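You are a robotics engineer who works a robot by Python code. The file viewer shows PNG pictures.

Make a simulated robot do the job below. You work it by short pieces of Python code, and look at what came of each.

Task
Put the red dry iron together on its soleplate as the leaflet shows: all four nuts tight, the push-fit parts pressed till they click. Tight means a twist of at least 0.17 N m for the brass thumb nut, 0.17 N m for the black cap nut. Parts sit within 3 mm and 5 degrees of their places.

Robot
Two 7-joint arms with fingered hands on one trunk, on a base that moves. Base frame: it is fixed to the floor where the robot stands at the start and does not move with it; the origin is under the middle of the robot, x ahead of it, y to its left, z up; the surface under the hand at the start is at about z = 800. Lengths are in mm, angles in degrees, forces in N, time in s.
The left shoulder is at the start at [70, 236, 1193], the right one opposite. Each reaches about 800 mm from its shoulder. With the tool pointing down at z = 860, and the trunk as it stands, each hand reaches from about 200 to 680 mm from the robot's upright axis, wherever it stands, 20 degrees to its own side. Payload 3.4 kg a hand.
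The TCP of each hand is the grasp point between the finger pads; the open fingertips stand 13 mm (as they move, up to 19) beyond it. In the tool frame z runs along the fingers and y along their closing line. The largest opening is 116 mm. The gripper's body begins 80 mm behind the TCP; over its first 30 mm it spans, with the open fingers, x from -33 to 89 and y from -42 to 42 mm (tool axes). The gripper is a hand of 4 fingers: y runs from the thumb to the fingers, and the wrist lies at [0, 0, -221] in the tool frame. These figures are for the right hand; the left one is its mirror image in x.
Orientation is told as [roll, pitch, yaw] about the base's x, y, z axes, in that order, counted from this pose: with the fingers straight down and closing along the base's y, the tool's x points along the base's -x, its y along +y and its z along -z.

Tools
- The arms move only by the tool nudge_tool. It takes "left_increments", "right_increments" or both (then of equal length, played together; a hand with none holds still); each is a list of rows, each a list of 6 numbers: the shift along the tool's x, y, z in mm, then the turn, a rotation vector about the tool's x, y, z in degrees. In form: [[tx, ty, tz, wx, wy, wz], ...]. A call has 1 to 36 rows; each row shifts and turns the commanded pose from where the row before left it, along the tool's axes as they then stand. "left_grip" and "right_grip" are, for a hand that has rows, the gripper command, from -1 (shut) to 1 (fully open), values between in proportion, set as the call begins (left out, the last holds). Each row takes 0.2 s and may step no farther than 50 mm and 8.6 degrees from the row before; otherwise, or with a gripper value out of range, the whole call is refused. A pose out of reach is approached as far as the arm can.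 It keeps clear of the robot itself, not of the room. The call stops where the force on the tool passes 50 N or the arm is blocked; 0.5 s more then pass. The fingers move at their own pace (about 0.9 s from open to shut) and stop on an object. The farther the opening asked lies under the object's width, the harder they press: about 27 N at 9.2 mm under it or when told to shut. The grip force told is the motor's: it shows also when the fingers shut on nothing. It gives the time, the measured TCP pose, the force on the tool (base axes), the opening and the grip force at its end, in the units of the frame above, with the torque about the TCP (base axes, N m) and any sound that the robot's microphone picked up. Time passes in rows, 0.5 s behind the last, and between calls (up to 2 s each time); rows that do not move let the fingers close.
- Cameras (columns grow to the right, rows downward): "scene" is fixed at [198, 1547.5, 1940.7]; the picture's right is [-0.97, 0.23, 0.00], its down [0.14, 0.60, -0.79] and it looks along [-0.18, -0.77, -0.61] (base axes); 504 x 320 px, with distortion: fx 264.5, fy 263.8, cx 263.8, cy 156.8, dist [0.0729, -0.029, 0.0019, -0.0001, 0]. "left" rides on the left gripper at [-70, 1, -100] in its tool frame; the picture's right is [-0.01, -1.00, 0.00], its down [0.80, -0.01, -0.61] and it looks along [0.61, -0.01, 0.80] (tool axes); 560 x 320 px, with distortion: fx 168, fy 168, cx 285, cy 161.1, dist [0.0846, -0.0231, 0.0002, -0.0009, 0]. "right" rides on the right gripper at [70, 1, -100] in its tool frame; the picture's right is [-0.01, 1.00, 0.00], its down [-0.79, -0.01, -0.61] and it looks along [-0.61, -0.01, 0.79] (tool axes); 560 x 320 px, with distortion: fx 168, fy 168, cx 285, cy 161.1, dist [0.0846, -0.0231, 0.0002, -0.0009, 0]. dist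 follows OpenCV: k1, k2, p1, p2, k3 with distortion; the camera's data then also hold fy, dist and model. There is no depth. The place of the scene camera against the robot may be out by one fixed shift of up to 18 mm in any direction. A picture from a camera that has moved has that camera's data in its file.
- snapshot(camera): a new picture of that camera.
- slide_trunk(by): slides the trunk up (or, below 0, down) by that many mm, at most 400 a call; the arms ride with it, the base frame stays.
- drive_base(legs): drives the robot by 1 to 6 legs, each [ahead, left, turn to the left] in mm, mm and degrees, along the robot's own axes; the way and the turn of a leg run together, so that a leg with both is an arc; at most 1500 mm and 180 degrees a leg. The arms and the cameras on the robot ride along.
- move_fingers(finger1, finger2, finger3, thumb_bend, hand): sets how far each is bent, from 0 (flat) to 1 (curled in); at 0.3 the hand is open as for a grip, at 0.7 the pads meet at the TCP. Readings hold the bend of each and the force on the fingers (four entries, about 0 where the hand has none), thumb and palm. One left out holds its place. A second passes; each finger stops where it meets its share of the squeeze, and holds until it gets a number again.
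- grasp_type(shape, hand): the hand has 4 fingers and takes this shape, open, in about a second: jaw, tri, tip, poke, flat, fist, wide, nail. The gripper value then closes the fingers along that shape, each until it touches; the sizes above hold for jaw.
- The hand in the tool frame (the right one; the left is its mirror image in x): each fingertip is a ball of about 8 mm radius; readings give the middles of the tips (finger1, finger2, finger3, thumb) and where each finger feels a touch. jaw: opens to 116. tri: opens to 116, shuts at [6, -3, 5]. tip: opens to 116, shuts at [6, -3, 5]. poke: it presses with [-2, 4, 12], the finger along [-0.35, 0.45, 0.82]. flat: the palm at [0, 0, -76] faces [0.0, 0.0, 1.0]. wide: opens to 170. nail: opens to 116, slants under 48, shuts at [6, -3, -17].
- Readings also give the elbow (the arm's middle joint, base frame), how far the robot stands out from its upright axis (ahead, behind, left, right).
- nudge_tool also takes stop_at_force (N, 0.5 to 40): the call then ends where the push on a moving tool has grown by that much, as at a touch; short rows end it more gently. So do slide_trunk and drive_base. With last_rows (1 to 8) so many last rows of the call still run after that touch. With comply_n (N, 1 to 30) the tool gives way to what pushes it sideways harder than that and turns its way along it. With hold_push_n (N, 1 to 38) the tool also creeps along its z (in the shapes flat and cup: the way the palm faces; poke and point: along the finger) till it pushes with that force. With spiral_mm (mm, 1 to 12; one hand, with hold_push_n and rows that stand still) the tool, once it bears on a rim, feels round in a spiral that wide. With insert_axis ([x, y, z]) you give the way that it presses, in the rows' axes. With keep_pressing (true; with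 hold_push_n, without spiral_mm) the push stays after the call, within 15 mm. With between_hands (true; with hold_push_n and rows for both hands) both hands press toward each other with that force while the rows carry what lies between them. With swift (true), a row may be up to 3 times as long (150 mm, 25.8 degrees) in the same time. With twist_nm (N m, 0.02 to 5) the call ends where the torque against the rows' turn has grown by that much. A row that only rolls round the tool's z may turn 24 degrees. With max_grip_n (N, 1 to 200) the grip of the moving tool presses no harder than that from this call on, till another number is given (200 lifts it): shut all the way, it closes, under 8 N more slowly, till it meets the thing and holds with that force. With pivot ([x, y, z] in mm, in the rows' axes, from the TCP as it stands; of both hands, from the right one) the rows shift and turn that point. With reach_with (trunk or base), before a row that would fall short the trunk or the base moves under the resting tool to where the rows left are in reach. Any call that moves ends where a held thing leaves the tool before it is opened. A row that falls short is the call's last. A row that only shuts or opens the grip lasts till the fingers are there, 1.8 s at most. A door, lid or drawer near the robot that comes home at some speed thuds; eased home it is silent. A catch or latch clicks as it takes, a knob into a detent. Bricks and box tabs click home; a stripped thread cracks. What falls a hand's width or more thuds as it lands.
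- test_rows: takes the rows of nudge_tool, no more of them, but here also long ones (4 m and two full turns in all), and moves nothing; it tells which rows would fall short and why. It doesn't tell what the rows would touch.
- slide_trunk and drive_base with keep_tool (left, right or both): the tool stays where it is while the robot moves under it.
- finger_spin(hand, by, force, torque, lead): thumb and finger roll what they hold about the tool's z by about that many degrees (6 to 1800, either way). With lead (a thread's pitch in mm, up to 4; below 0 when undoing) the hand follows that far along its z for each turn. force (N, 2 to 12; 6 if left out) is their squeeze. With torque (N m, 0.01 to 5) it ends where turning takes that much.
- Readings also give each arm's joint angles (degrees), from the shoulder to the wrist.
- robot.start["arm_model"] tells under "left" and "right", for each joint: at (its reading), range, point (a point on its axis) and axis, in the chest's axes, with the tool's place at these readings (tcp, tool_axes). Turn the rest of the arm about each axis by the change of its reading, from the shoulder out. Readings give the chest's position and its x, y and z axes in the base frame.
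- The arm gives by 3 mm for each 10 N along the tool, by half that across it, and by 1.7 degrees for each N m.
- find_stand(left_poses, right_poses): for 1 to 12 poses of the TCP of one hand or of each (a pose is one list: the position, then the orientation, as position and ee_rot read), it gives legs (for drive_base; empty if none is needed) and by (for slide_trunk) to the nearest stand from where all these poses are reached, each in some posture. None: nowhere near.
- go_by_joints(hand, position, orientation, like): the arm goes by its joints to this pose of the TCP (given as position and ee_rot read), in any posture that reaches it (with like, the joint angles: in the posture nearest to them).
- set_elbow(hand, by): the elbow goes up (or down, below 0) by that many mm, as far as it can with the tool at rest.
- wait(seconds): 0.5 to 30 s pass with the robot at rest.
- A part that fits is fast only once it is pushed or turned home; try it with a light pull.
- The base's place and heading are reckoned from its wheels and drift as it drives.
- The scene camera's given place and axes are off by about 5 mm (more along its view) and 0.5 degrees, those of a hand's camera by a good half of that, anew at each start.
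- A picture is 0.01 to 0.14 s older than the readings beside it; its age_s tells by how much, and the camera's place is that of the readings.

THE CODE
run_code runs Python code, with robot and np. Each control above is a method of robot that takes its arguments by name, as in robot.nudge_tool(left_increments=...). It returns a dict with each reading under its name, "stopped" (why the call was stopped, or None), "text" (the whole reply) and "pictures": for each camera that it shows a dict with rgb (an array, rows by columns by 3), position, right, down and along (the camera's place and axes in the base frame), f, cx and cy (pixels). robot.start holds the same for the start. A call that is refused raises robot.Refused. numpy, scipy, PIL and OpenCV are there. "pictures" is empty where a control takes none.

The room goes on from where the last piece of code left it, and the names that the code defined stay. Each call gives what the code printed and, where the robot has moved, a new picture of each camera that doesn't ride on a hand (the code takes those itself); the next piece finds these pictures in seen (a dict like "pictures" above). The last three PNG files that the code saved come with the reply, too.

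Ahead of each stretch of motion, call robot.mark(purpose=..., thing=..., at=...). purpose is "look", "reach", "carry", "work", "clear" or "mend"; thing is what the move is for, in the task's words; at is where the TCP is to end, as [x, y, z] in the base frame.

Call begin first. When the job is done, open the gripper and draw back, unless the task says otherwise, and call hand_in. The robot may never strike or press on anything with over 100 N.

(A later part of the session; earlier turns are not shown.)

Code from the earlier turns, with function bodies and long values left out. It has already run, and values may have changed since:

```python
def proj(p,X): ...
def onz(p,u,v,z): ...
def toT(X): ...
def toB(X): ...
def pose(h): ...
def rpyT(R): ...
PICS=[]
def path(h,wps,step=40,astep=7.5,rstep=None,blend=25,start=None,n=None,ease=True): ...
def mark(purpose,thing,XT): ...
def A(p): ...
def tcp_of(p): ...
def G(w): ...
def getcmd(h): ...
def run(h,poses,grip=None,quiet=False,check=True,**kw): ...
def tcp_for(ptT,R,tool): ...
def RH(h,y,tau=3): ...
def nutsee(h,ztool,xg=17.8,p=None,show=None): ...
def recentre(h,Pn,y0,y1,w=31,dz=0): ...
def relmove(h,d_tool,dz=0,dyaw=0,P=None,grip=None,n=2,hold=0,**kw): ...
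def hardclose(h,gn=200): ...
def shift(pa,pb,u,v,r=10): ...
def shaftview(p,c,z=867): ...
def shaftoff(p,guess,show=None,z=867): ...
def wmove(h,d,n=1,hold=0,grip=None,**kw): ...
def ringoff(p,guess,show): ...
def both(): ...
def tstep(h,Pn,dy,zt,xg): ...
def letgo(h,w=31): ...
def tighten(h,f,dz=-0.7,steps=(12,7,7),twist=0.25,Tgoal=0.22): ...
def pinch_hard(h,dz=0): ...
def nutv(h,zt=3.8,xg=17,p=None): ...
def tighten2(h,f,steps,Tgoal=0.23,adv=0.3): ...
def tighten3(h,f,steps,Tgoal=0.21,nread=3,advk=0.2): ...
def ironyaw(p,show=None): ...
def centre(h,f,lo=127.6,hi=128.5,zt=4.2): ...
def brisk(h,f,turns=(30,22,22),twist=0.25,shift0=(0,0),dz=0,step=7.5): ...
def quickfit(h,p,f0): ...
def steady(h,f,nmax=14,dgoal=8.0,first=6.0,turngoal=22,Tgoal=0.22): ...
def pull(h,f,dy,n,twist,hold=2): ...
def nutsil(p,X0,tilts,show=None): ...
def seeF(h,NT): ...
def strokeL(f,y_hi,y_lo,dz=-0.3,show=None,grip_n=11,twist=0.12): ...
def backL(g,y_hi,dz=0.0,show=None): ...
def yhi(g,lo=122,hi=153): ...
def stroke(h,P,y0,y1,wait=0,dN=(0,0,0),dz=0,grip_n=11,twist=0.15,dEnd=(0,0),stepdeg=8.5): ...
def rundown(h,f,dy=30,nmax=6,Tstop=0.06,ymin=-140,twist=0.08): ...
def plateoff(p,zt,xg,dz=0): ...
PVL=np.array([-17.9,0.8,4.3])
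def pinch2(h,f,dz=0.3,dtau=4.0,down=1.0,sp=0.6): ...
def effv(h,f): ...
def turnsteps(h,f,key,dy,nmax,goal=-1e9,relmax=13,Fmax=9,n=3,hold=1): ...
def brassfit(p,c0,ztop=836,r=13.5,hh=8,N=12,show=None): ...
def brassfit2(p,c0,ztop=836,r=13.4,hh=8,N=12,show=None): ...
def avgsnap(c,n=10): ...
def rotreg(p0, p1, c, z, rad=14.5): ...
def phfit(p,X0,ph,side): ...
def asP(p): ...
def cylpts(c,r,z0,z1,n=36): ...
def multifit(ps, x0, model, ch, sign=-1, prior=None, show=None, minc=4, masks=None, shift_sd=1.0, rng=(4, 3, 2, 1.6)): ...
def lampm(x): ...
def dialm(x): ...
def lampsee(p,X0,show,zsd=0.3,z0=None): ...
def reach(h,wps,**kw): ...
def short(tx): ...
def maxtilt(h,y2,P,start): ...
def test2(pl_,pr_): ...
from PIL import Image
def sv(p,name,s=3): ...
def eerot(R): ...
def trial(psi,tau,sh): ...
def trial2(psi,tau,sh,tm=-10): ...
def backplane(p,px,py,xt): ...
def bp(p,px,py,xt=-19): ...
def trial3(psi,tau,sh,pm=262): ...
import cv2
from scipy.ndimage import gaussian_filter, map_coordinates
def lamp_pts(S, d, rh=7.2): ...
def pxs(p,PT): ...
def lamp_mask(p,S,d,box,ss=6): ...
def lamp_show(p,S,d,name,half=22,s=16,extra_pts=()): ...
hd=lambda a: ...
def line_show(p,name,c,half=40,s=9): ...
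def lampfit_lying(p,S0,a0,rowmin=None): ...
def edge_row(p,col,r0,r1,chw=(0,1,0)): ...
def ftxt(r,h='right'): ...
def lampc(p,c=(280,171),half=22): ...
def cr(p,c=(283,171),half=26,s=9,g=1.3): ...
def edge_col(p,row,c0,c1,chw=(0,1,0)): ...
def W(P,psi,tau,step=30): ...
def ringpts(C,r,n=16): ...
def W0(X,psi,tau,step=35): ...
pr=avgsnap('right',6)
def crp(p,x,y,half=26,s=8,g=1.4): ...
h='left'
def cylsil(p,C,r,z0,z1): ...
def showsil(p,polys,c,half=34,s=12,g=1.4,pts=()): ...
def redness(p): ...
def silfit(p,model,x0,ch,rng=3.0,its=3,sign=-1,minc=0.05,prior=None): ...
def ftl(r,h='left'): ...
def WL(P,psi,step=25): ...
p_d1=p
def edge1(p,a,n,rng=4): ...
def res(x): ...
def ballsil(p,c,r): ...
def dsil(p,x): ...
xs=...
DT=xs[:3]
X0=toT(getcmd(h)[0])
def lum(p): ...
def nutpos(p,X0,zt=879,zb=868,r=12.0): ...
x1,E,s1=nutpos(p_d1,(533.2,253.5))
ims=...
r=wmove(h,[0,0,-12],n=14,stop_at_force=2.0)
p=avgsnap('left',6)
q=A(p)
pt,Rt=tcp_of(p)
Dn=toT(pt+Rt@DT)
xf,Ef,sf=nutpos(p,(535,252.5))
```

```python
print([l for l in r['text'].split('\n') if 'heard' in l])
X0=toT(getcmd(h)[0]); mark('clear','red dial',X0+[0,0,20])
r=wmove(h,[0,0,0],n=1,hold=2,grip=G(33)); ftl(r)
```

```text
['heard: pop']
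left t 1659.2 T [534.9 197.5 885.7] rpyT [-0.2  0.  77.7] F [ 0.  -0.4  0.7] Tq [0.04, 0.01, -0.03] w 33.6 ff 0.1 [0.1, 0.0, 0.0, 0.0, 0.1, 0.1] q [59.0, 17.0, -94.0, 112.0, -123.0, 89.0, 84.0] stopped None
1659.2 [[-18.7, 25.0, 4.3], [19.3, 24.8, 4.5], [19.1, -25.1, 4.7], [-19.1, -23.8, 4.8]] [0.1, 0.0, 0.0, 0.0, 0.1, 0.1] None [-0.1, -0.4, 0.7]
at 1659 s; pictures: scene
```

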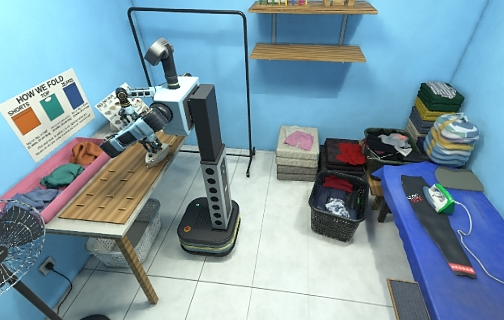

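```python
p=avgsnap('left',8); q=A(p); pt,Rt=tcp_of(p); print('was',toT(pt+Rt@DT))
xf,Ef,sf=nutpos(p,(534,252.5)); print(xf,'shaft',xf[:2]+np.array([532.2,195.6])-x1[:2])
x,E=silfit(p,lambda x:cylsil(q,x,18.7,x[2]-11.4,x[2]),toT(pt+Rt@DT),redness(p),minc=0.02); print(x,len(E))
im1=showsil(p,[cylsil(q,x,18.7,x[2]-11.4,x[2])],(286,146),half=50,s=9,g=1.5,pts=E)
r=wmove(h,[0,0,15],n=4)
p=avgsnap('left',8); q=A(p); pt,Rt=tcp_of(p); print('TCP',toT(pt))
xf,Ef,sf=nutpos(p,(534,252.5)); print(xf,'shaft',xf[:2]+np.array([532.2,195.6])-x1[:2])
x,E=silfit(p,lambda x:cylsil(q,x,18.7,x[2]-11.4,x[2]),x,redness(p),minc=0.02); print(x,len(E))
Image.fromarray(np.hstack([im1,showsil(p,[cylsil(q,x,18.7,x[2]-11.4,x[2])],(286,146),half=50,s=9,g=1.5,pts=E)])).save('a.png')
```

```text
was [533.8 192.2 882.7]
[534.  251.8  11.8] shaft [533.3 194.5]
[533.3 191.9 879.2] 70
left t 1660.6 T [535.2 197.9 901.9] rpyT [-0.2  0.  77.7] F [0.6 0.7 0.3] Tq [0.01, -0.01, -0.02] w 33.6 ff 0.1 [0.0, 0.0, 0.0, 0.0, 0.1, 0.0] q [60.0, 18.0, -92.0, 114.0, -121.0, 91.0, 84.0] stopped None
TCP [536.4 199.  902.7]
[534.6 252.7  11.8] shaft [533.9 195.4]
[533.9 192.8 879.2] 70
at 1661 s; pictures: scene, a.png
```

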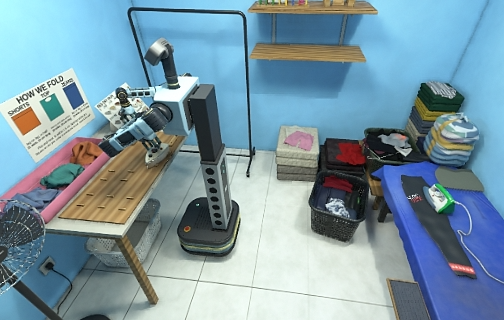

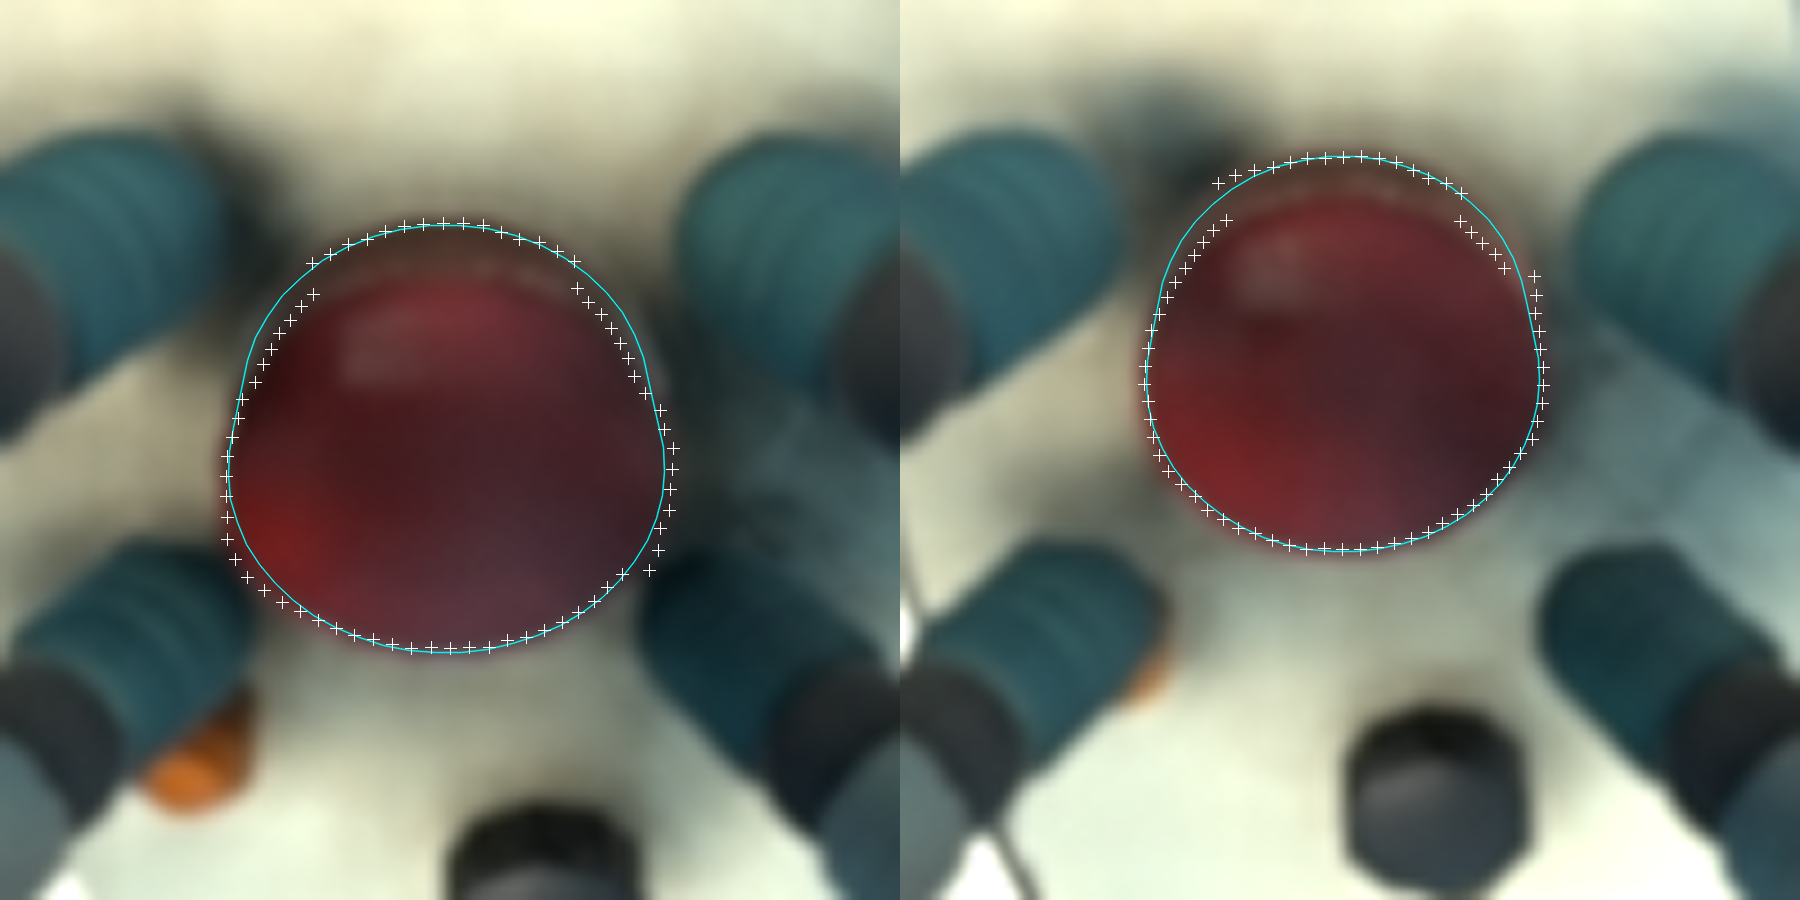

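```python
Pn=toT(pt+Rt@PVL); d=np.array([533.9,195.0,0])-Pn; d[2]=0; print(Pn,d)
pc,Rc=getcmd(h); X0=toT(pc); mark('work','red dial',X0+d+[0,0,-7])
r=run(h,path(h,[(X0+d+[0,0,0.5],Rc,5)],n=6),grip=-1,max_grip_n=200); ftl(r)
p=avgsnap('left',8); q=A(p); pt,Rt=tcp_of(p); Pn=toT(pt+Rt@PVL); print('pinch',Pn)
xf,Ef,sf=nutpos(p,(534,252.5)); print(xf,'shaft',xf[:2]+np.array([532.2,195.6])-x1[:2])
Image.fromarray(showsil(p,[cylsil(q,xf[:2]+np.array([532.2,195.6])-x1[:2],18.7,871,882.4)],(286,126),half=50,s=9,g=1.5)).save('a.png')
```

```text
[539.4 216.7 898.4] [ -5.5 -21.7   0. ]
left t 1662.5 T [529.  174.6 898.9] rpyT [-0.2 -0.1 77.7] F [0.1 0.6 0.3] Tq [0.02, 0.01, 0.0] w 0.0 ff 27.8 [0.0, 0.1, 0.0, 0.1, 0.1, 0.0] q [60.0, 13.0, -93.0, 111.0, -122.0, 92.0, 86.0] stopped None
1662.5 [[-18.6, 6.9, 4.6], [18.2, 7.3, 5.1], [18.9, -4.9, 5.2], [-19.1, -5.7, 5.1]] [0.0, 0.1, 0.0, 0.1, 0.1, 0.0] None [0.3, 0.5, 0.3]
pinch [532.7 194.5 895.2]
[535.1 253.5  12.1] shaft [534.4 196.2]
at 1662 s; pictures: scene, a.png
```

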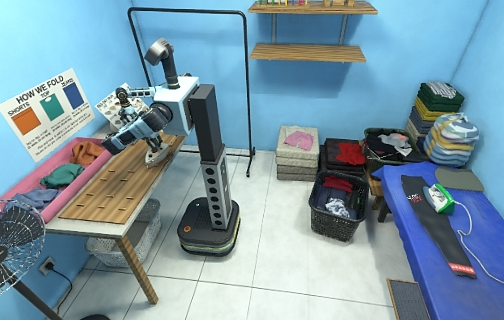

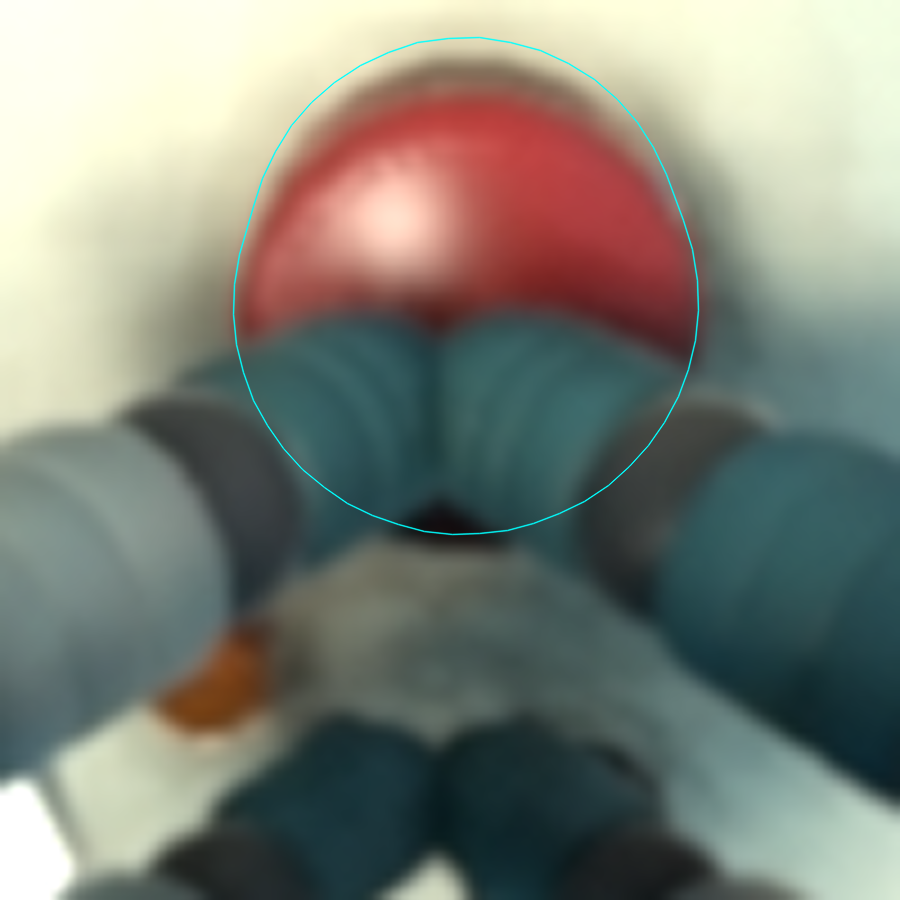

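```python
r=wmove(h,[2.1,-0.4,-1.5],n=2)
r=wmove(h,[0,0,-6],n=8,stop_at_force=2.0); ftl(r)
p=avgsnap('left',8); q=A(p); pt,Rt=tcp_of(p); Pn=toT(pt+Rt@PVL); print('pinch',Pn)
xf,Ef,sf=nutpos(p,(534,252.5)); print(xf,'shaft',xf[:2]+np.array([532.2,195.6])-x1[:2])
Image.fromarray(showsil(p,[cylsil(q,Pn,18.7,Pn[2]-9-11.4,Pn[2]-9)],(286,126),half=50,s=9,g=1.5,pts=[proj(q,pt+Rt@PVL)])).save('a.png')
```

```text
left t 1663.4 T [531.2 174.8 898.4] rpyT [-0.2  0.  77.7] F [-0.1 -0.5  0.8] Tq [-0.0, 0.01, 0.03] w 0.0 ff 26.8 [0.0, 0.1, 0.1, 0.0, 0.1, 0.0] q [60.0, 13.0, -93.0, 110.0, -122.0, 91.0, 85.0] stopped None
left t 1664.9 T [530.3 176.4 898.5] rpyT [-0.2  0.  77.7] F [0.3 0.2 0.3] Tq [0.01, 0.0, 0.0] w 0.0 ff 26.7 [0.0, 0.0, 0.1, 0.0, 0.0, 0.0] q [60.0, 13.0, -93.0, 110.0, -122.0, 91.0, 85.0] stopped stopped in row 5 (left hand): the force on the tool changed by as much as was asked; the commanded pose now lies on the row's line, as far along as the tool got
  | heard: snap, snap
1664.9 [[-19.3, 6.2, 5.1], [18.5, 6.0, 4.2], [19.3, -4.7, 4.1], [-18.8, -2.7, 4.3]] [0.0, 0.0, 0.1, 0.0, 0.0, 0.0] None [0.4, 0.1, 0.3]
pinch [535.4 193.7 893.9]
[535.  252.3  12.1] shaft [534.2 195. ]
at 1665 s; pictures: scene, a.png
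```

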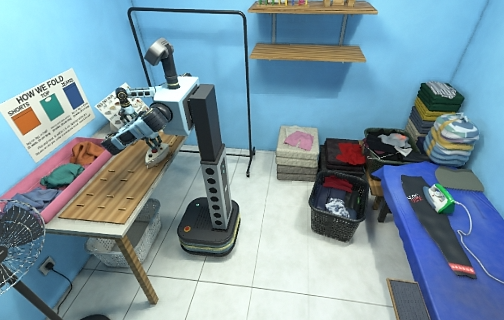

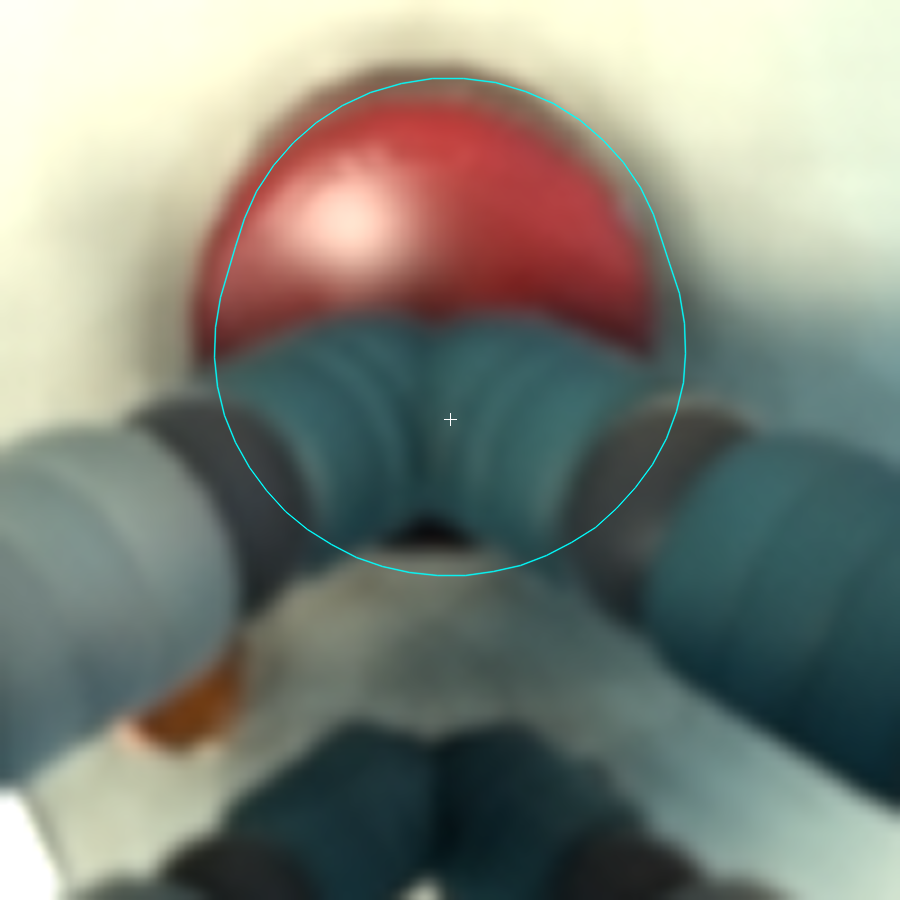

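```python
pc,Rc=getcmd(h); X0=toT(pc)
RL=RH('left',55,25); XL=np.array([592,352,917.])
wL=[(X0+[0,0,28],Rc,12),(np.array([560,260,935.]),RH('left',68,10),35),(XL,RL,35)]
print(reach(h,wL))
mark('clear','red dial',XL)
r=wmove(h,[0,0,8],n=2)
r=run(h,path(h,wL,astep=6),grip=G(64)); print(r.get('heard'))
pl=avgsnap('left',8); sv(pl,'l.png')
Image.fromarray(showsil(pl,[],(286,170),half=55,s=9,g=1.1)).save('a.png')
```

```text
(9, 'every row is in reach')
left t 1665.8 T [529.8 177.2 905.4] rpyT [-0.3  0.  77.7] F [0.5 1.  0.6] Tq [-0.01, -0.0, 0.01] w 0.0 ff 26.8 [0.0, 0.0, 0.0, 0.1, 0.0, 0.0] q [60.0, 13.0, -92.0, 111.0, -121.0, 92.0, 86.0] stopped None
left t 1668.9 T [591.3 350.5 915. ] rpyT [ 0.1 25.3 55.3] F [-0.8  0.  -0.7] Tq [0.0, -0.01, 0.02] w 63.6 ff 0.0 [0.1, 0.0, 0.0, 0.0, 0.0, 0.0] q [56.0, 57.0, -79.0, 113.0, -89.0, 73.0, 16.0] stopped None
None
at 1669 s; pictures: scene, l.png, a.png
```

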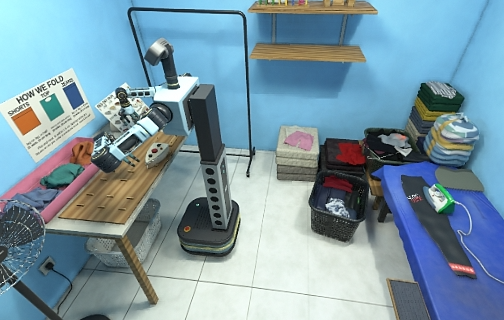

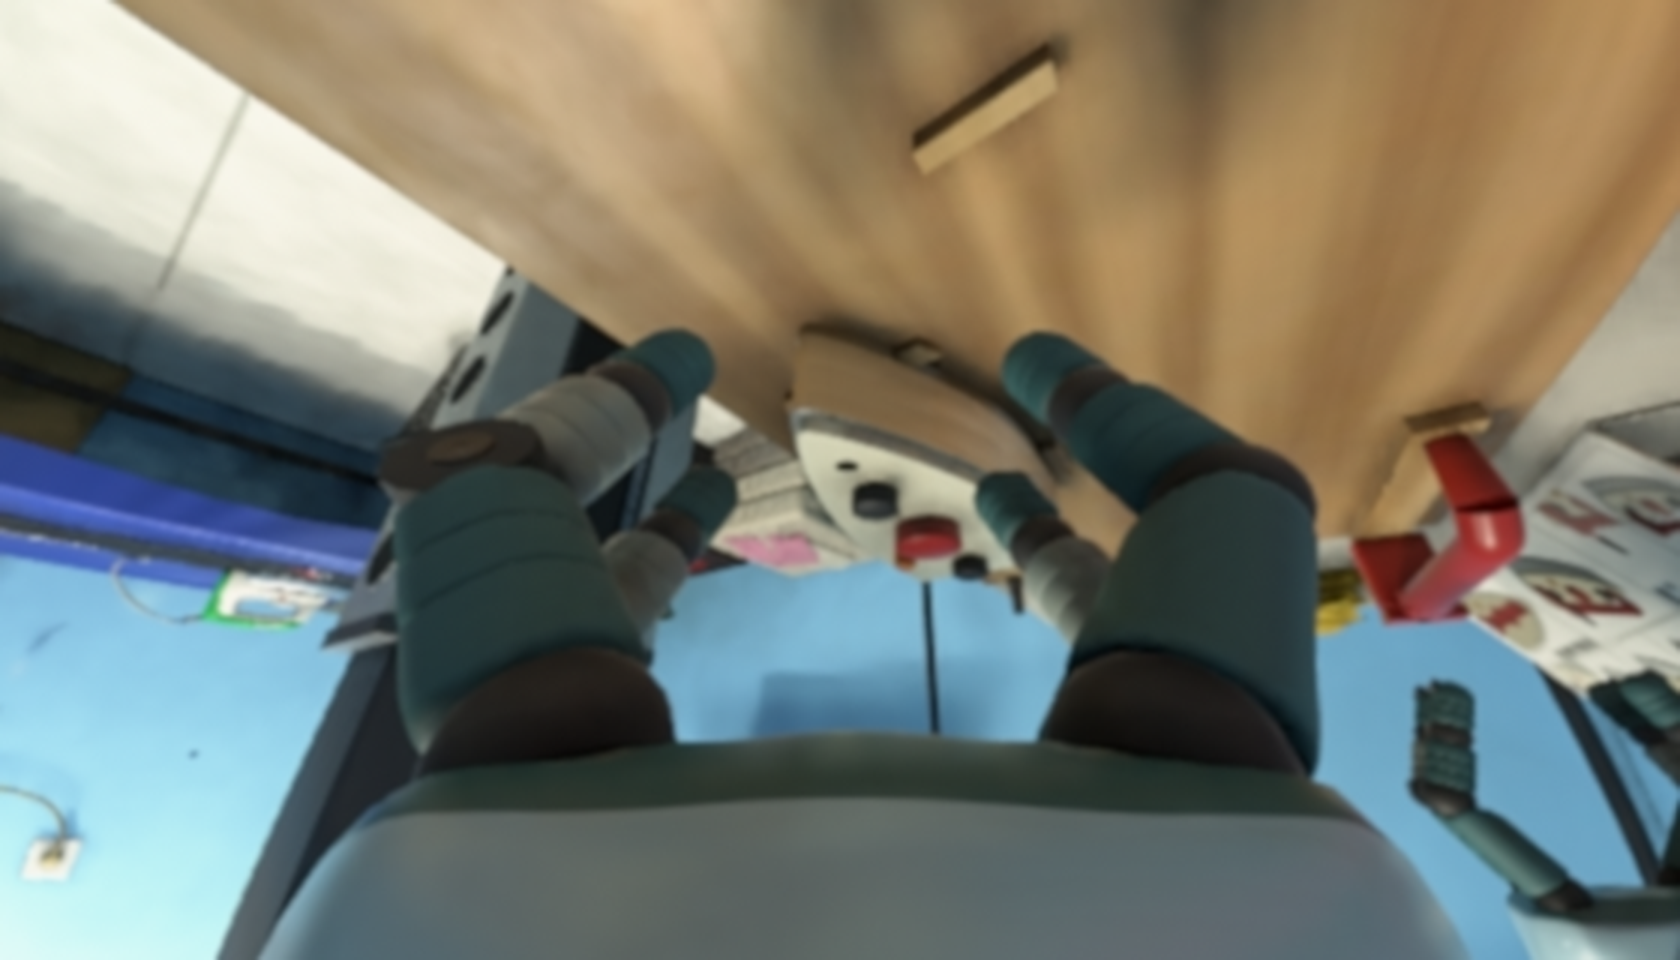

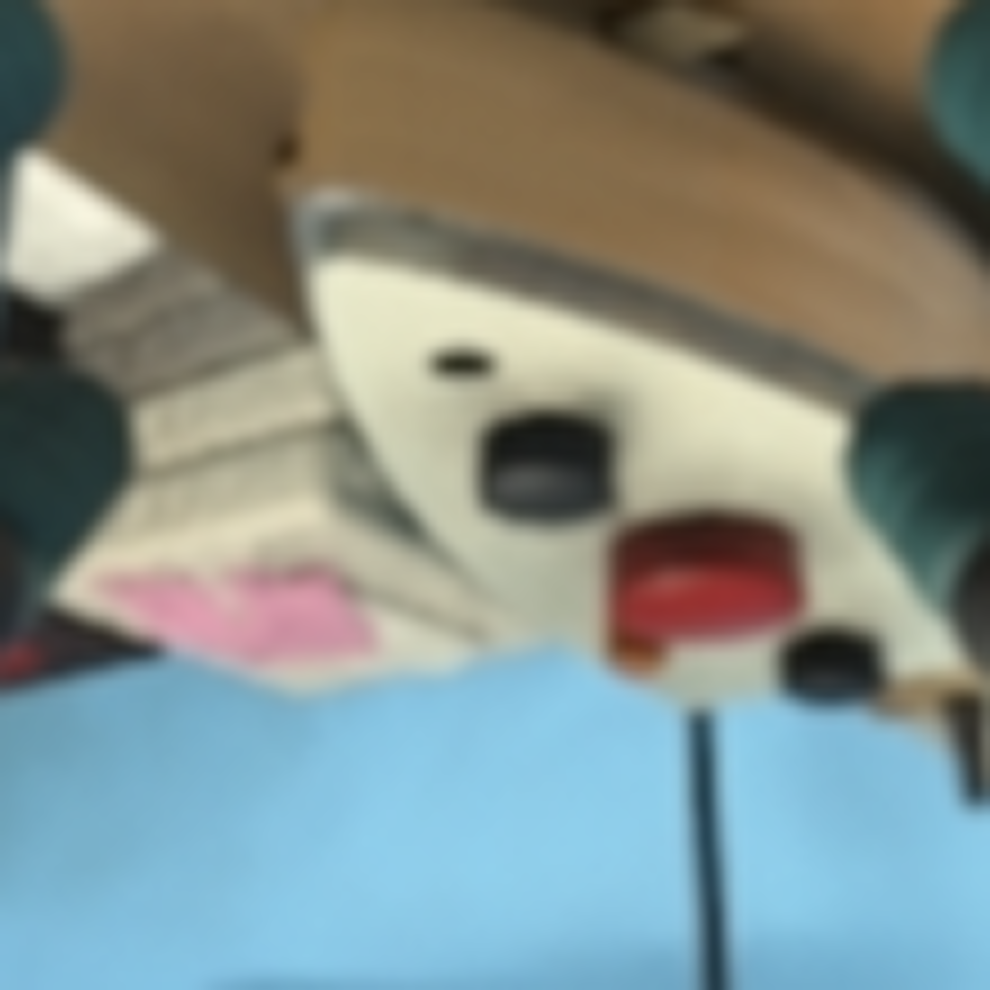

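```python
def orthoU(p,u,v0,v1,z0,z1,s=4,g=1.2,grid=20):
    q=A(p); vv=np.arange(v1,v0,-1/s); zz=np.arange(z1,z0,-1/s); Vv,Zz=np.meshgrid(vv,zz)
    P=np.c_[np.full(Vv.size,u),Vv.ravel(),Zz.ravel()]
    o=toB(np.zeros(3)); M=np.array([toB(e)-o for e in np.eye(3)])
    uv=proj(q,P@M+o); 
    im=cv2.remap(np.clip(p['rgb'].astype(np.float32)*g,0,255),uv[:,0].reshape(Vv.shape).astype(np.float32),uv[:,1].reshape(Vv.shape).astype(np.float32),cv2.INTER_CUBIC)
    im=np.clip(im,0,255).astype(np.uint8).copy()
    for v in range(int(np.ceil(v0/grid))*grid,int(v1),grid):
        x=int((v1-v)*s); cv2.line(im,(x,0),(x,8),(255,255,0),1); cv2.putText(im,str(v),(x+2,20),0,0.4,(255,255,0),1)
        for z in range(int(np.ceil(z0/grid))*grid,int(z1),grid): cv2.drawMarker(im,(x,int((z1-z)*s)),(0,255,255),cv2.MARKER_CROSS,6,1)
    for z in range(int(np.ceil(z0/grid))*grid,int(z1),grid): cv2.putText(im,str(z),(2,int((z1-z)*s)),0,0.4,(255,255,0),1)
    return im
def visible_handle():
    out=[]
    for i,p in enumerate(PICS):
        if p.get('cam') not in ('left','right'): continue
        C=toT(np.array(p['position'])); ok=0
        for X in ([771,50,860],[771,-20,880],[771,-110,860]):
            X=np.array(X,float)
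            if np.dot(toB(X)-np.array(p['position']),np.array(p['along']))<40: break
            uv=proj(p,toB(X))
            if not(8<uv[0]<552 and 8<uv[1]<260): break
            x,y=int(uv[0]),int(uv[1]); c=p['rgb'][y-1:y+2,x-1:x+2].astype(float).reshape(-1,3).mean(0)
            if c[0]>1.7*c[1]: ok+=1
        d=np.array([771,-20,870])-C
        if ok>=2: out.append((round(abs(d[0])/np.linalg.norm(d),2),round(np.linalg.norm(d)),i,p['cam'],ok))
    return sorted(out,reverse=True)
vh=visible_handle(); print(vh[:30])
```

```text
[(np.float64(0.88), 326, 491, 'right', 2), (np.float64(0.84), 323, 103, 'right', 2), (np.float64(0.78), 367, 476, 'right', 2), (np.float64(0.77), 298, 97, 'right', 2), (np.float64(0.74), 327, 495, 'right', 2), (np.float64(0.73), 329, 432, 'left', 3), (np.float64(0.72), 335, 430, 'left', 3), (np.float64(0.71), 338, 434, 'left', 2), (np.float64(0.71), 335, 428, 'left', 3), (np.float64(0.7), 357, 398, 'left', 2), (np.float64(0.7), 351, 400, 'left', 2), (np.float64(0.7), 351, 399, 'left', 2), (np.float64(0.7), 350, 402, 'left', 2), (np.float64(0.7), 350, 401, 'left', 2), (np.float64(0.68), 364, 403, 'left', 2), (np.float64(0.66), 359, 460, 'left', 2), (np.float64(0.66), 348, 532, 'right', 3), (np.float64(0.66), 348, 530, 'right', 3), (np.float64(0.66), 348, 528, 'right', 3), (np.float64(0.66), 348, 526, 'right', 3), (np.float64(0.65), 367, 467, 'left', 2), (np.float64(0.65), 367, 465, 'left', 2), (np.float64(0.65), 354, 521, 'right', 3), (np.float64(0.65), 353, 771, 'right', 2), (np.float64(0.64), 360, 520, 'right', 3), (np.float64(0.62), 373, 519, 'right', 3), (np.float64(0.62), 373, 518, 'right', 3), (np.float64(0.62), 369, 517, 'right', 2), (np.float64(0.61), 373, 534, 'right', 3), (np.float64(0.47), 340, 1, 'right', 2)]
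at 1669 s; pictures: none, as the robot has not moved
```

```python
ims=[orthoU(PICS[i],771,-150,110,805,915,s=3.6) for i in (491,103,476,532,432,771)]
Image.fromarray(np.vstack([np.hstack(ims[0:2]),np.hstack(ims[2:4]),np.hstack(ims[4:6])])).save('a.png')
```

```text
at 1669 s; pictures: a.png
```

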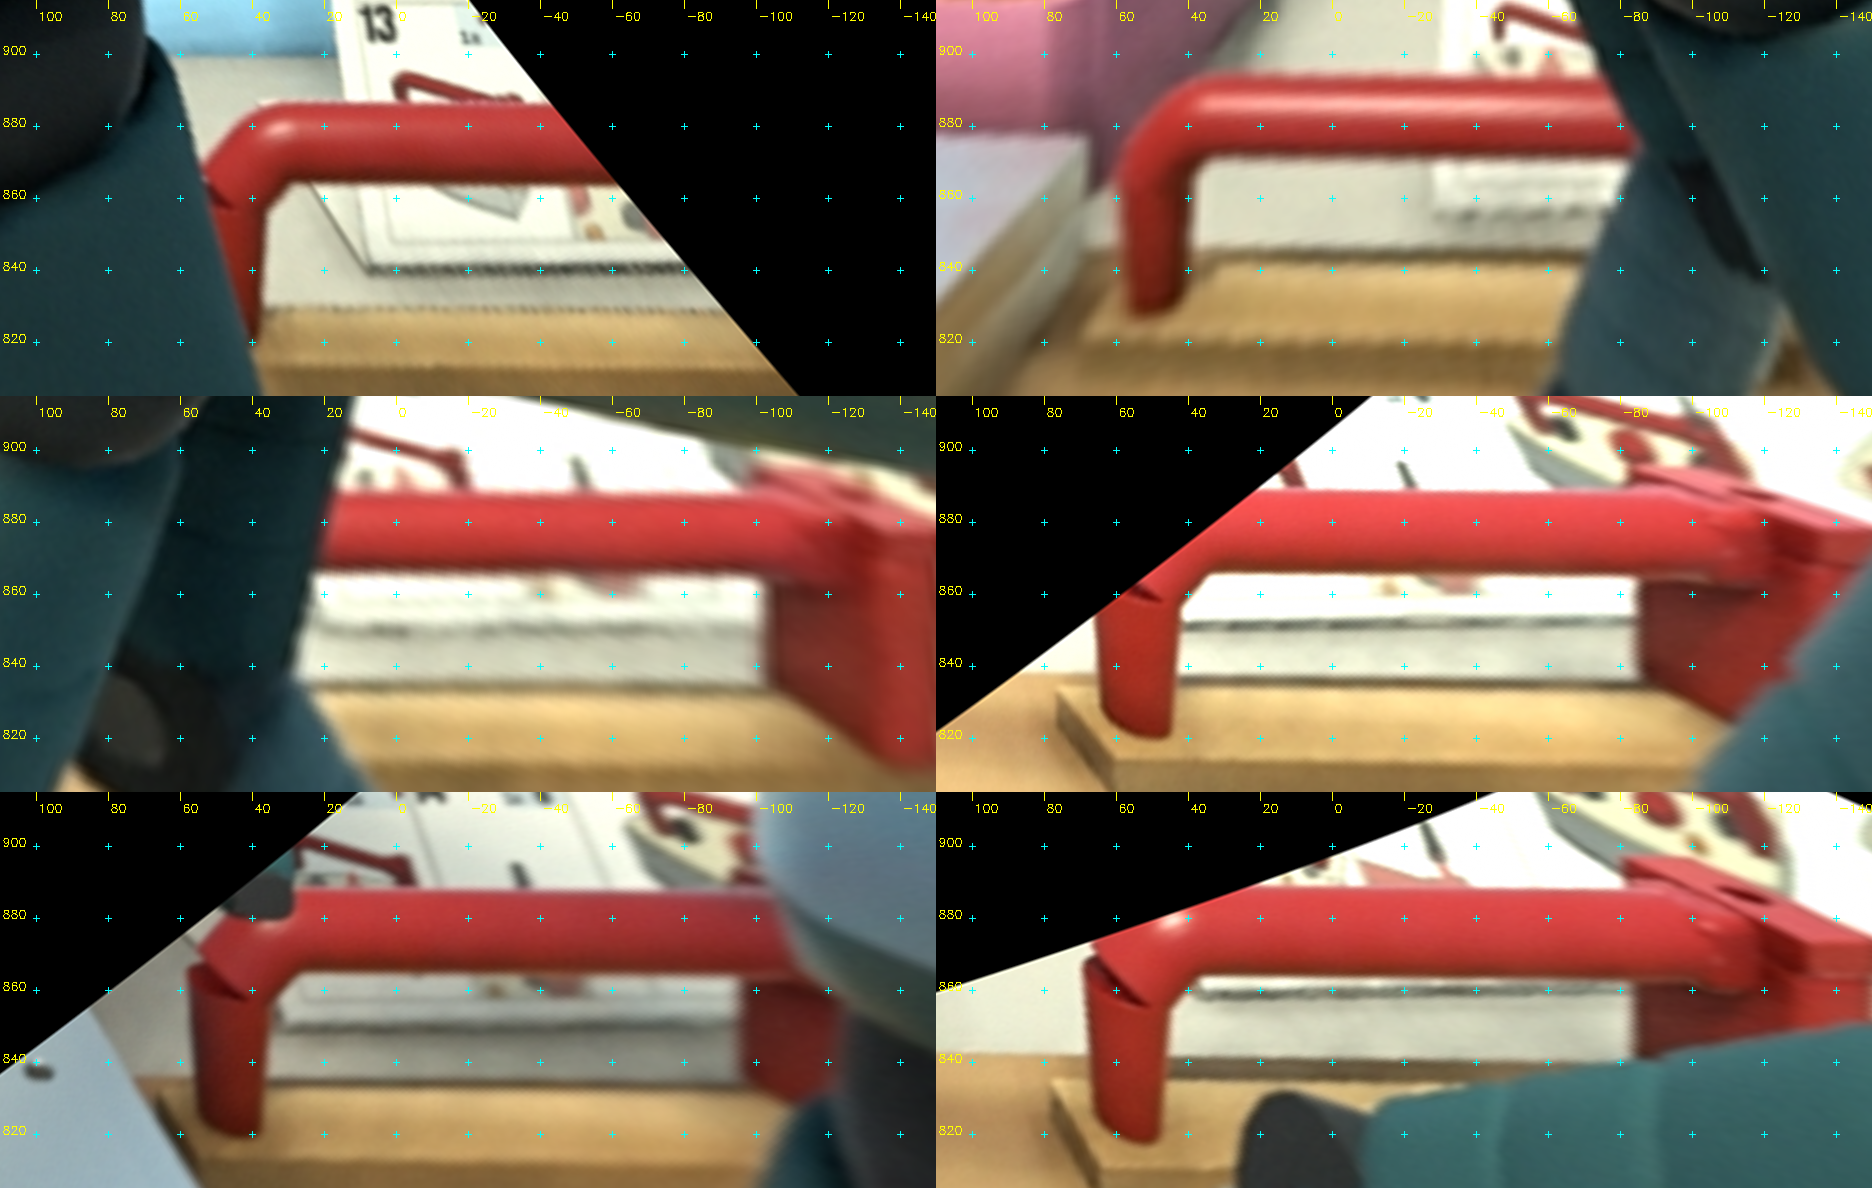

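```python
h='right'
def bar_edges(p,rows,c0=262,c1=310):
    ch=redness(p); out=[]
    for r_ in rows:
        v=gaussian_filter(ch[r_-1:r_+2,c0:c1].mean(0),0.6); hi=np.percentile(v,85); k=np.where(v>(hi+np.r_[v[:4],v[-4:]].mean())/2)[0]
        g=np.diff(v); a=k[0]; b=k[-1]
        wa=np.clip(g[max(a-3,0):a+2],0,None); ia=np.arange(max(a-3,0),a+2); wb=np.clip(-g[b-2:b+3],0,None); ib=np.arange(b-2,b-2+len(wb))
        out.append((r_,c0+0.5+(wa*ia).sum()/wa.sum(),c0+0.5+(wb*ib).sum()/wb.sum()))
    return np.array(out)
def bar_fit(p,rows,z,**kw):
    q=A(p); Eb=bar_edges(p,rows,**kw); P=[]
    for r_,a,b in Eb:
        Pa,Pb=toT(onz(q,a,r_,z)),toT(onz(q,b,r_,z)); P.append([*(Pa+Pb)[:2]/2,np.linalg.norm(Pa-Pb)/2])
    P=np.array(P); k=np.polyfit(P[:,1],P[:,0],1); return k,P
k,P=bar_fit(pr,range(35,151,10),876.5); print(P.round(1)); print('u(v=-38)',np.polyval(k,-38),'yaw',-np.degrees(np.arctan(k[0])))
q=A(pr); ptr,Rtr=tcp_of(pr); print('TCP',toT(ptr),rpyT(Rtr) if callable(rpyT) else '')
for nm,px_,z in (('block top corners',[(810,540),(896,540),(809,573),(897,573)],885),('hole',[(851,558)],885),('strip end',[(815,6),(902,6)],824)):
    print(nm,[toT(onz(q,a/3-.33,b/3-.33,z)).round(1) for a,b in px_])
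Image.fromarray(showsil(pr,[],(284,172),half=26,s=18,g=1.4)).save('a.png')
```

```text
[[770.7  50.3   9.8]
 [770.6  44.1  10. ]
 [770.4  37.5  10. ]
 [770.3  30.4  10. ]
 [770.1  22.8   9.9]
 [770.   14.6  10. ]
 [769.8   5.7   9.8]
 [769.5  -3.8   9.6]
 [769.6 -14.1   9.6]
 [769.1 -25.3   9.4]
 [769.  -37.5   9.6]
 [768.5 -50.7   9.3]]
u(v=-38) 768.9026670521793 yaw -1.1659164011488021
TCP [770.4 -12.2 948.7] [ -0.2   0.1 -89.9]
block top corners [array([749.6, -98.8, 885. ]), array([787.2, -98.8, 885. ]), array([ 747.9, -119.6,  885. ]), array([ 788.5, -119.7,  885. ])]
hole [array([ 767.4, -109.9,  885. ])]
strip end [array([757.8,  72.9, 824. ]), array([784.9,  72.7, 824. ])]
at 1669 s; pictures: a.png
```

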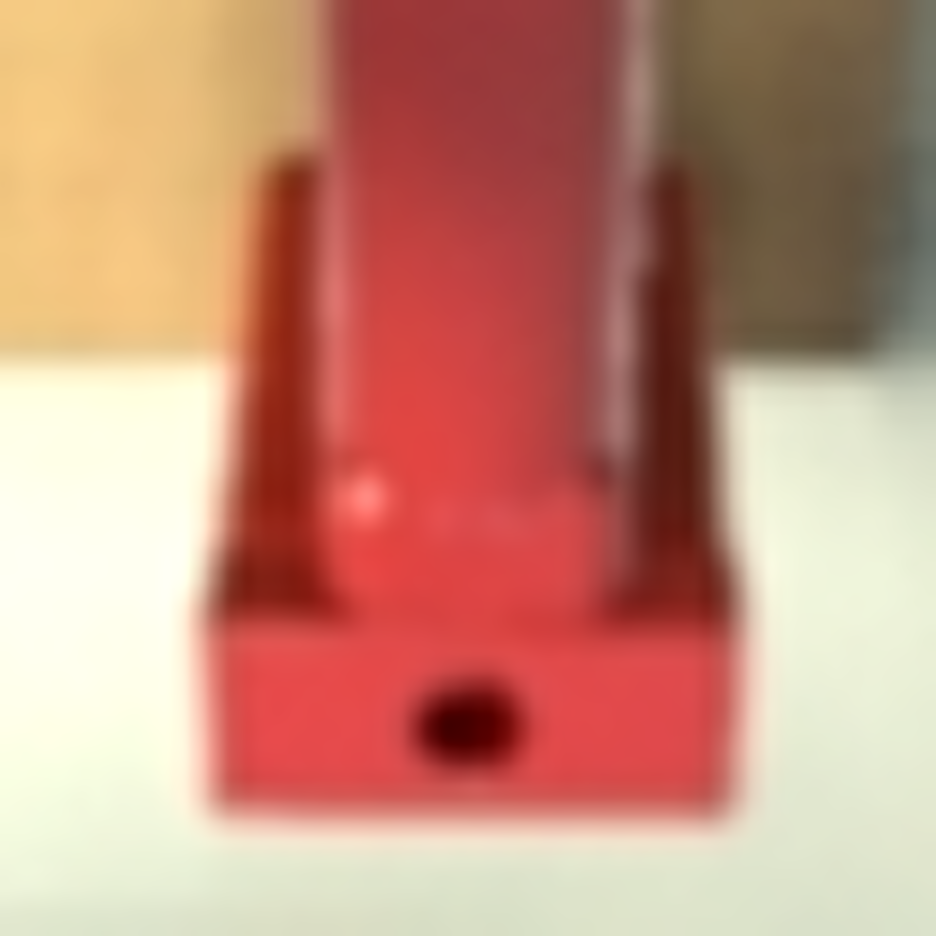

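```python
print('block foot',toT(onz(q,273.5,154.4,824)),toT(onz(q,294.5,154.4,824)),[ (z,toT(onz(q,272,180.1,z))[1].round(1),toT(onz(q,283.5,185.8,z))[1].round(1),toT(onz(q,283.5,190.9,z))[1].round(1)) for z in (880,883,886)])
P4=np.array([-1.1,1.1,4.5]); Rg=RH('right',269.1,0)
Xg=tcp_for((769.3,-38,876.5),Rg,P4)
mark('reach','red handle',Xg)
r=run(h,path(h,[(Xg+[0,3,25],Rg,16),(Xg,Rg,8)],n=9),grip=G(38))
p=avgsnap('right',8); p_h0=p; q=A(p); pt,Rt=tcp_of(p); Pn=toT(pt+Rt@P4); print(Pn); sv(p,'r.png')
k,P=bar_fit(p,range(20,101,10),Pn[2],c0=250,c1=322); print(P.round(1)); print('u',np.polyval(k,Pn[1]),'yaw',-np.degrees(np.arctan(k[0])))
```

```text
block foot [ 750.8 -101.   824. ] [ 784.7 -101.1  824. ] [(880, np.float64(-104.3), np.float64(-115.3), np.float64(-125.6)), (883, np.float64(-101.5), np.float64(-112.2), np.float64(-122.3)), (886, np.float64(-98.6), np.float64(-109.2), np.float64(-119.1))]
right t 1671.7 T [768.2 -36.7 881.4] rpyT [ -0.2  -0.  -90.9] F [-0.4 -0.6  0.8] Tq [0.01, 0.04, -0.02] w 37.6 ff 0.1 [0.0, 0.0, 0.0, 0.0, 0.0, 0.1] q [49.0, 37.0, -56.0, 78.0, -122.0, 88.0, -148.0] stopped None
[768.4 -39.2 876.5]
[[770.3  31.3  10.4]
 [770.2  27.9  10.3]
 [770.1  24.2  10.5]
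 [770.   20.4  10.4]
 [770.   16.3  10.3]
 [769.8  11.9  10.3]
 [769.7   7.1  10.2]
 [769.6   2.   10.1]
 [769.5  -3.5  10.3]]
u 768.6970632028629 yaw -1.2743333923018305
at 1672 s; pictures: scene, r.png
```

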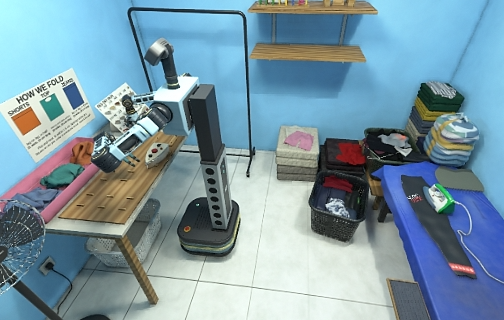

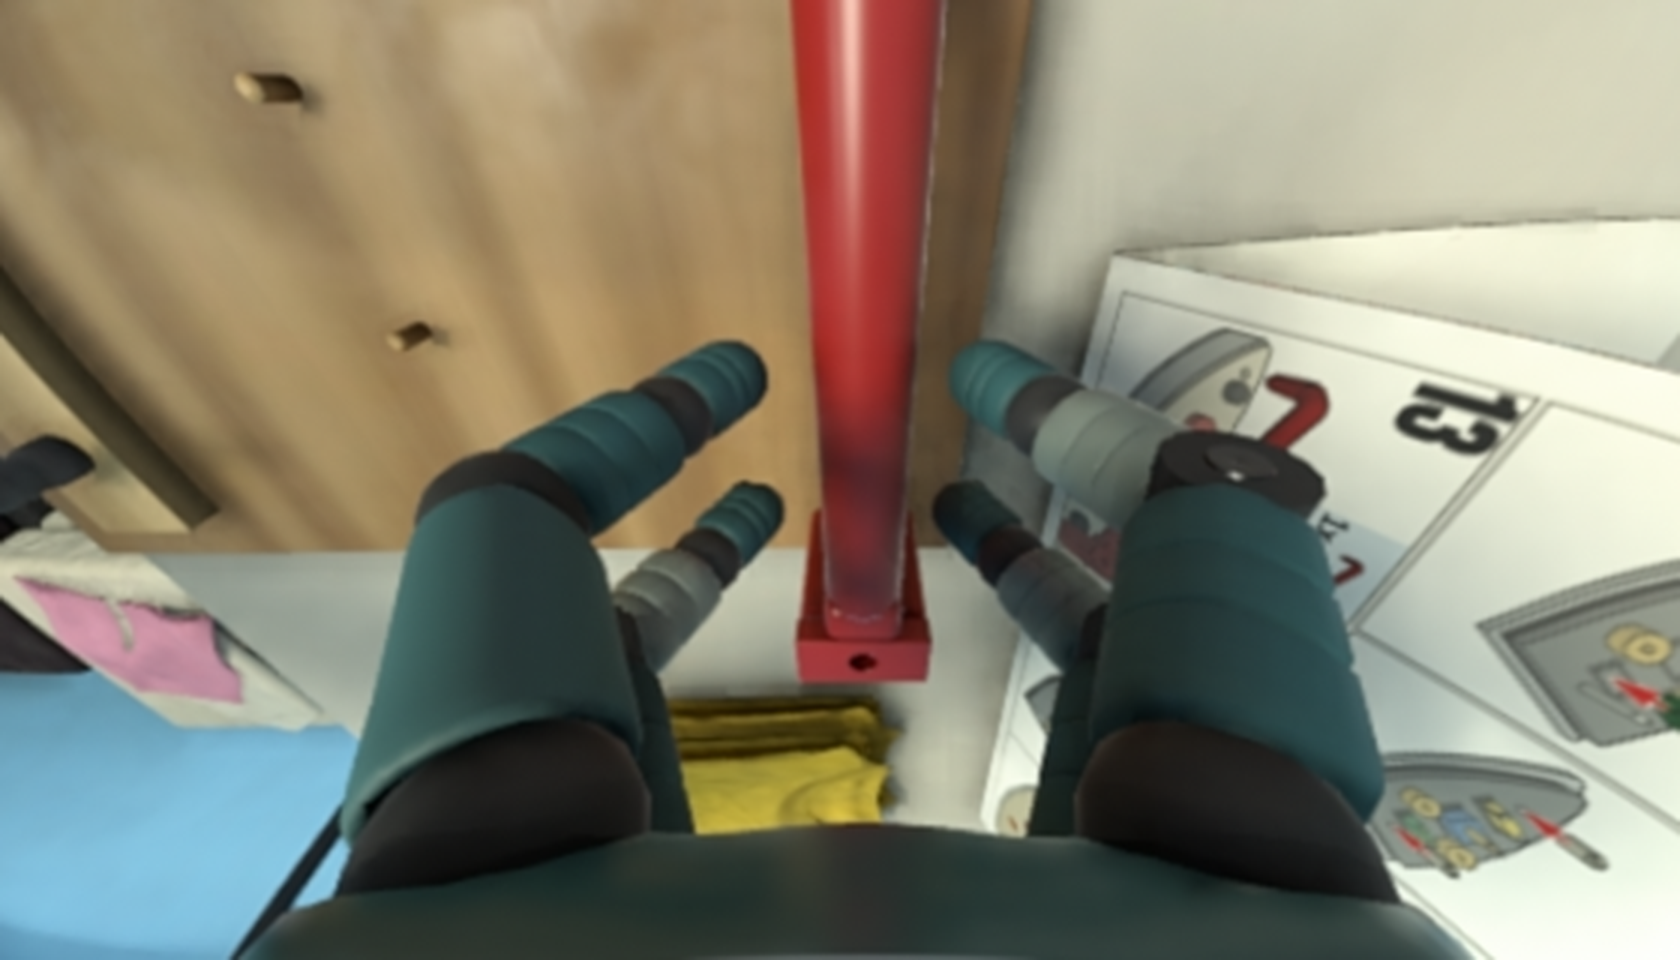

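```python
def darkc(p,c,rad=5):
    g=p['rgb'][...,0].astype(float); x,y=int(round(c[0])),int(round(c[1])); w=g[y-rad:y+rad+1,x-rad:x+rad+1]; w=np.clip(np.percentile(w,80)-w-12,0,None)
    yy,xx=np.mgrid[-rad:rad+1,-rad:rad+1]; return np.array([x+(w*xx).sum()/w.sum(),y+(w*yy).sum()/w.sum()])
c1=darkc(pr,(283.5,185.8),4); c2=darkc(p,(287,220.3),4); print(c1,c2)
for z in (882,884,886,888,890): print(z,toT(onz(A(pr),*c1,z)),toT(onz(A(p),*c2,z)))
for z in (820,824,828): print(z,toT(onz(A(pr),273.5,154.4,z)),toT(onz(A(p),273.5,170,z)))
print(toT(tcp_of(p)[0]),toT(pose(h)[0]))
```

```text
[283.5 185.9] [286.8 220.3]
882 [ 767.5 -113.4  882. ] [ 767.5 -117.   882. ]
884 [ 767.6 -111.3  884. ] [ 767.5 -113.9  884. ]
886 [ 767.6 -109.3  886. ] [ 767.6 -110.9  886. ]
888 [ 767.7 -107.2  888. ] [ 767.6 -107.9  888. ]
890 [ 767.7 -105.2  890. ] [ 767.6 -104.9  890. ]
820 [ 750.4 -103.8  820. ] [ 751.5 -105.4  820. ]
824 [ 750.8 -101.   824. ] [ 752. -102.  824.]
828 [751.2 -98.2 828. ] [752.4 -98.6 828. ]
[767.3 -38.1 881. ] [768.2 -36.7 881.4]
at 1672 s; pictures: none, as the robot has not moved
```

```python
r=wmove(h,[1.0,0,0],n=1,hold=8,grip=-1,max_grip_n=10); ftl(r,'right')
p=avgsnap('right',8); p_h1=p; pt,Rt=tcp_of(p); Pn=toT(pt+Rt@P4); print(Pn)
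Image.fromarray(showsil(p,[],(286,170),half=65,s=7,g=1.3)).save('a.png')
```

```text
right t 1673.6 T [770.4 -37.2 882.3] rpyT [ -0.2  -0.  -90.9] F [-0.9  0.1  0.3] Tq [-0.03, -0.0, -0.02] w 18.9 ff 9.6 [9.1, 8.5, 8.5, 0.0, 9.2, 0.0] q [49.0, 37.0, -56.0, 77.0, -122.0, 88.0, -149.0] stopped None
1673.6 [[18.9, 15.4, 3.4], [-19.3, 16.8, 4.0], [-18.9, -16.1, 4.1], [19.0, -16.6, 4.2]] [9.1, 8.5, 8.5, 0.0, 9.2, 0.0] [[19.3, 11.7, 5.1], [-18.5, 11.3, 5.3], [-18.9, -10.8, 5.2], [18.7, -10.6, 4.1]] [-0.8, 0.4, 0.3]
[770.2 -39.8 876.3]
at 1674 s; pictures: scene, a.png
```

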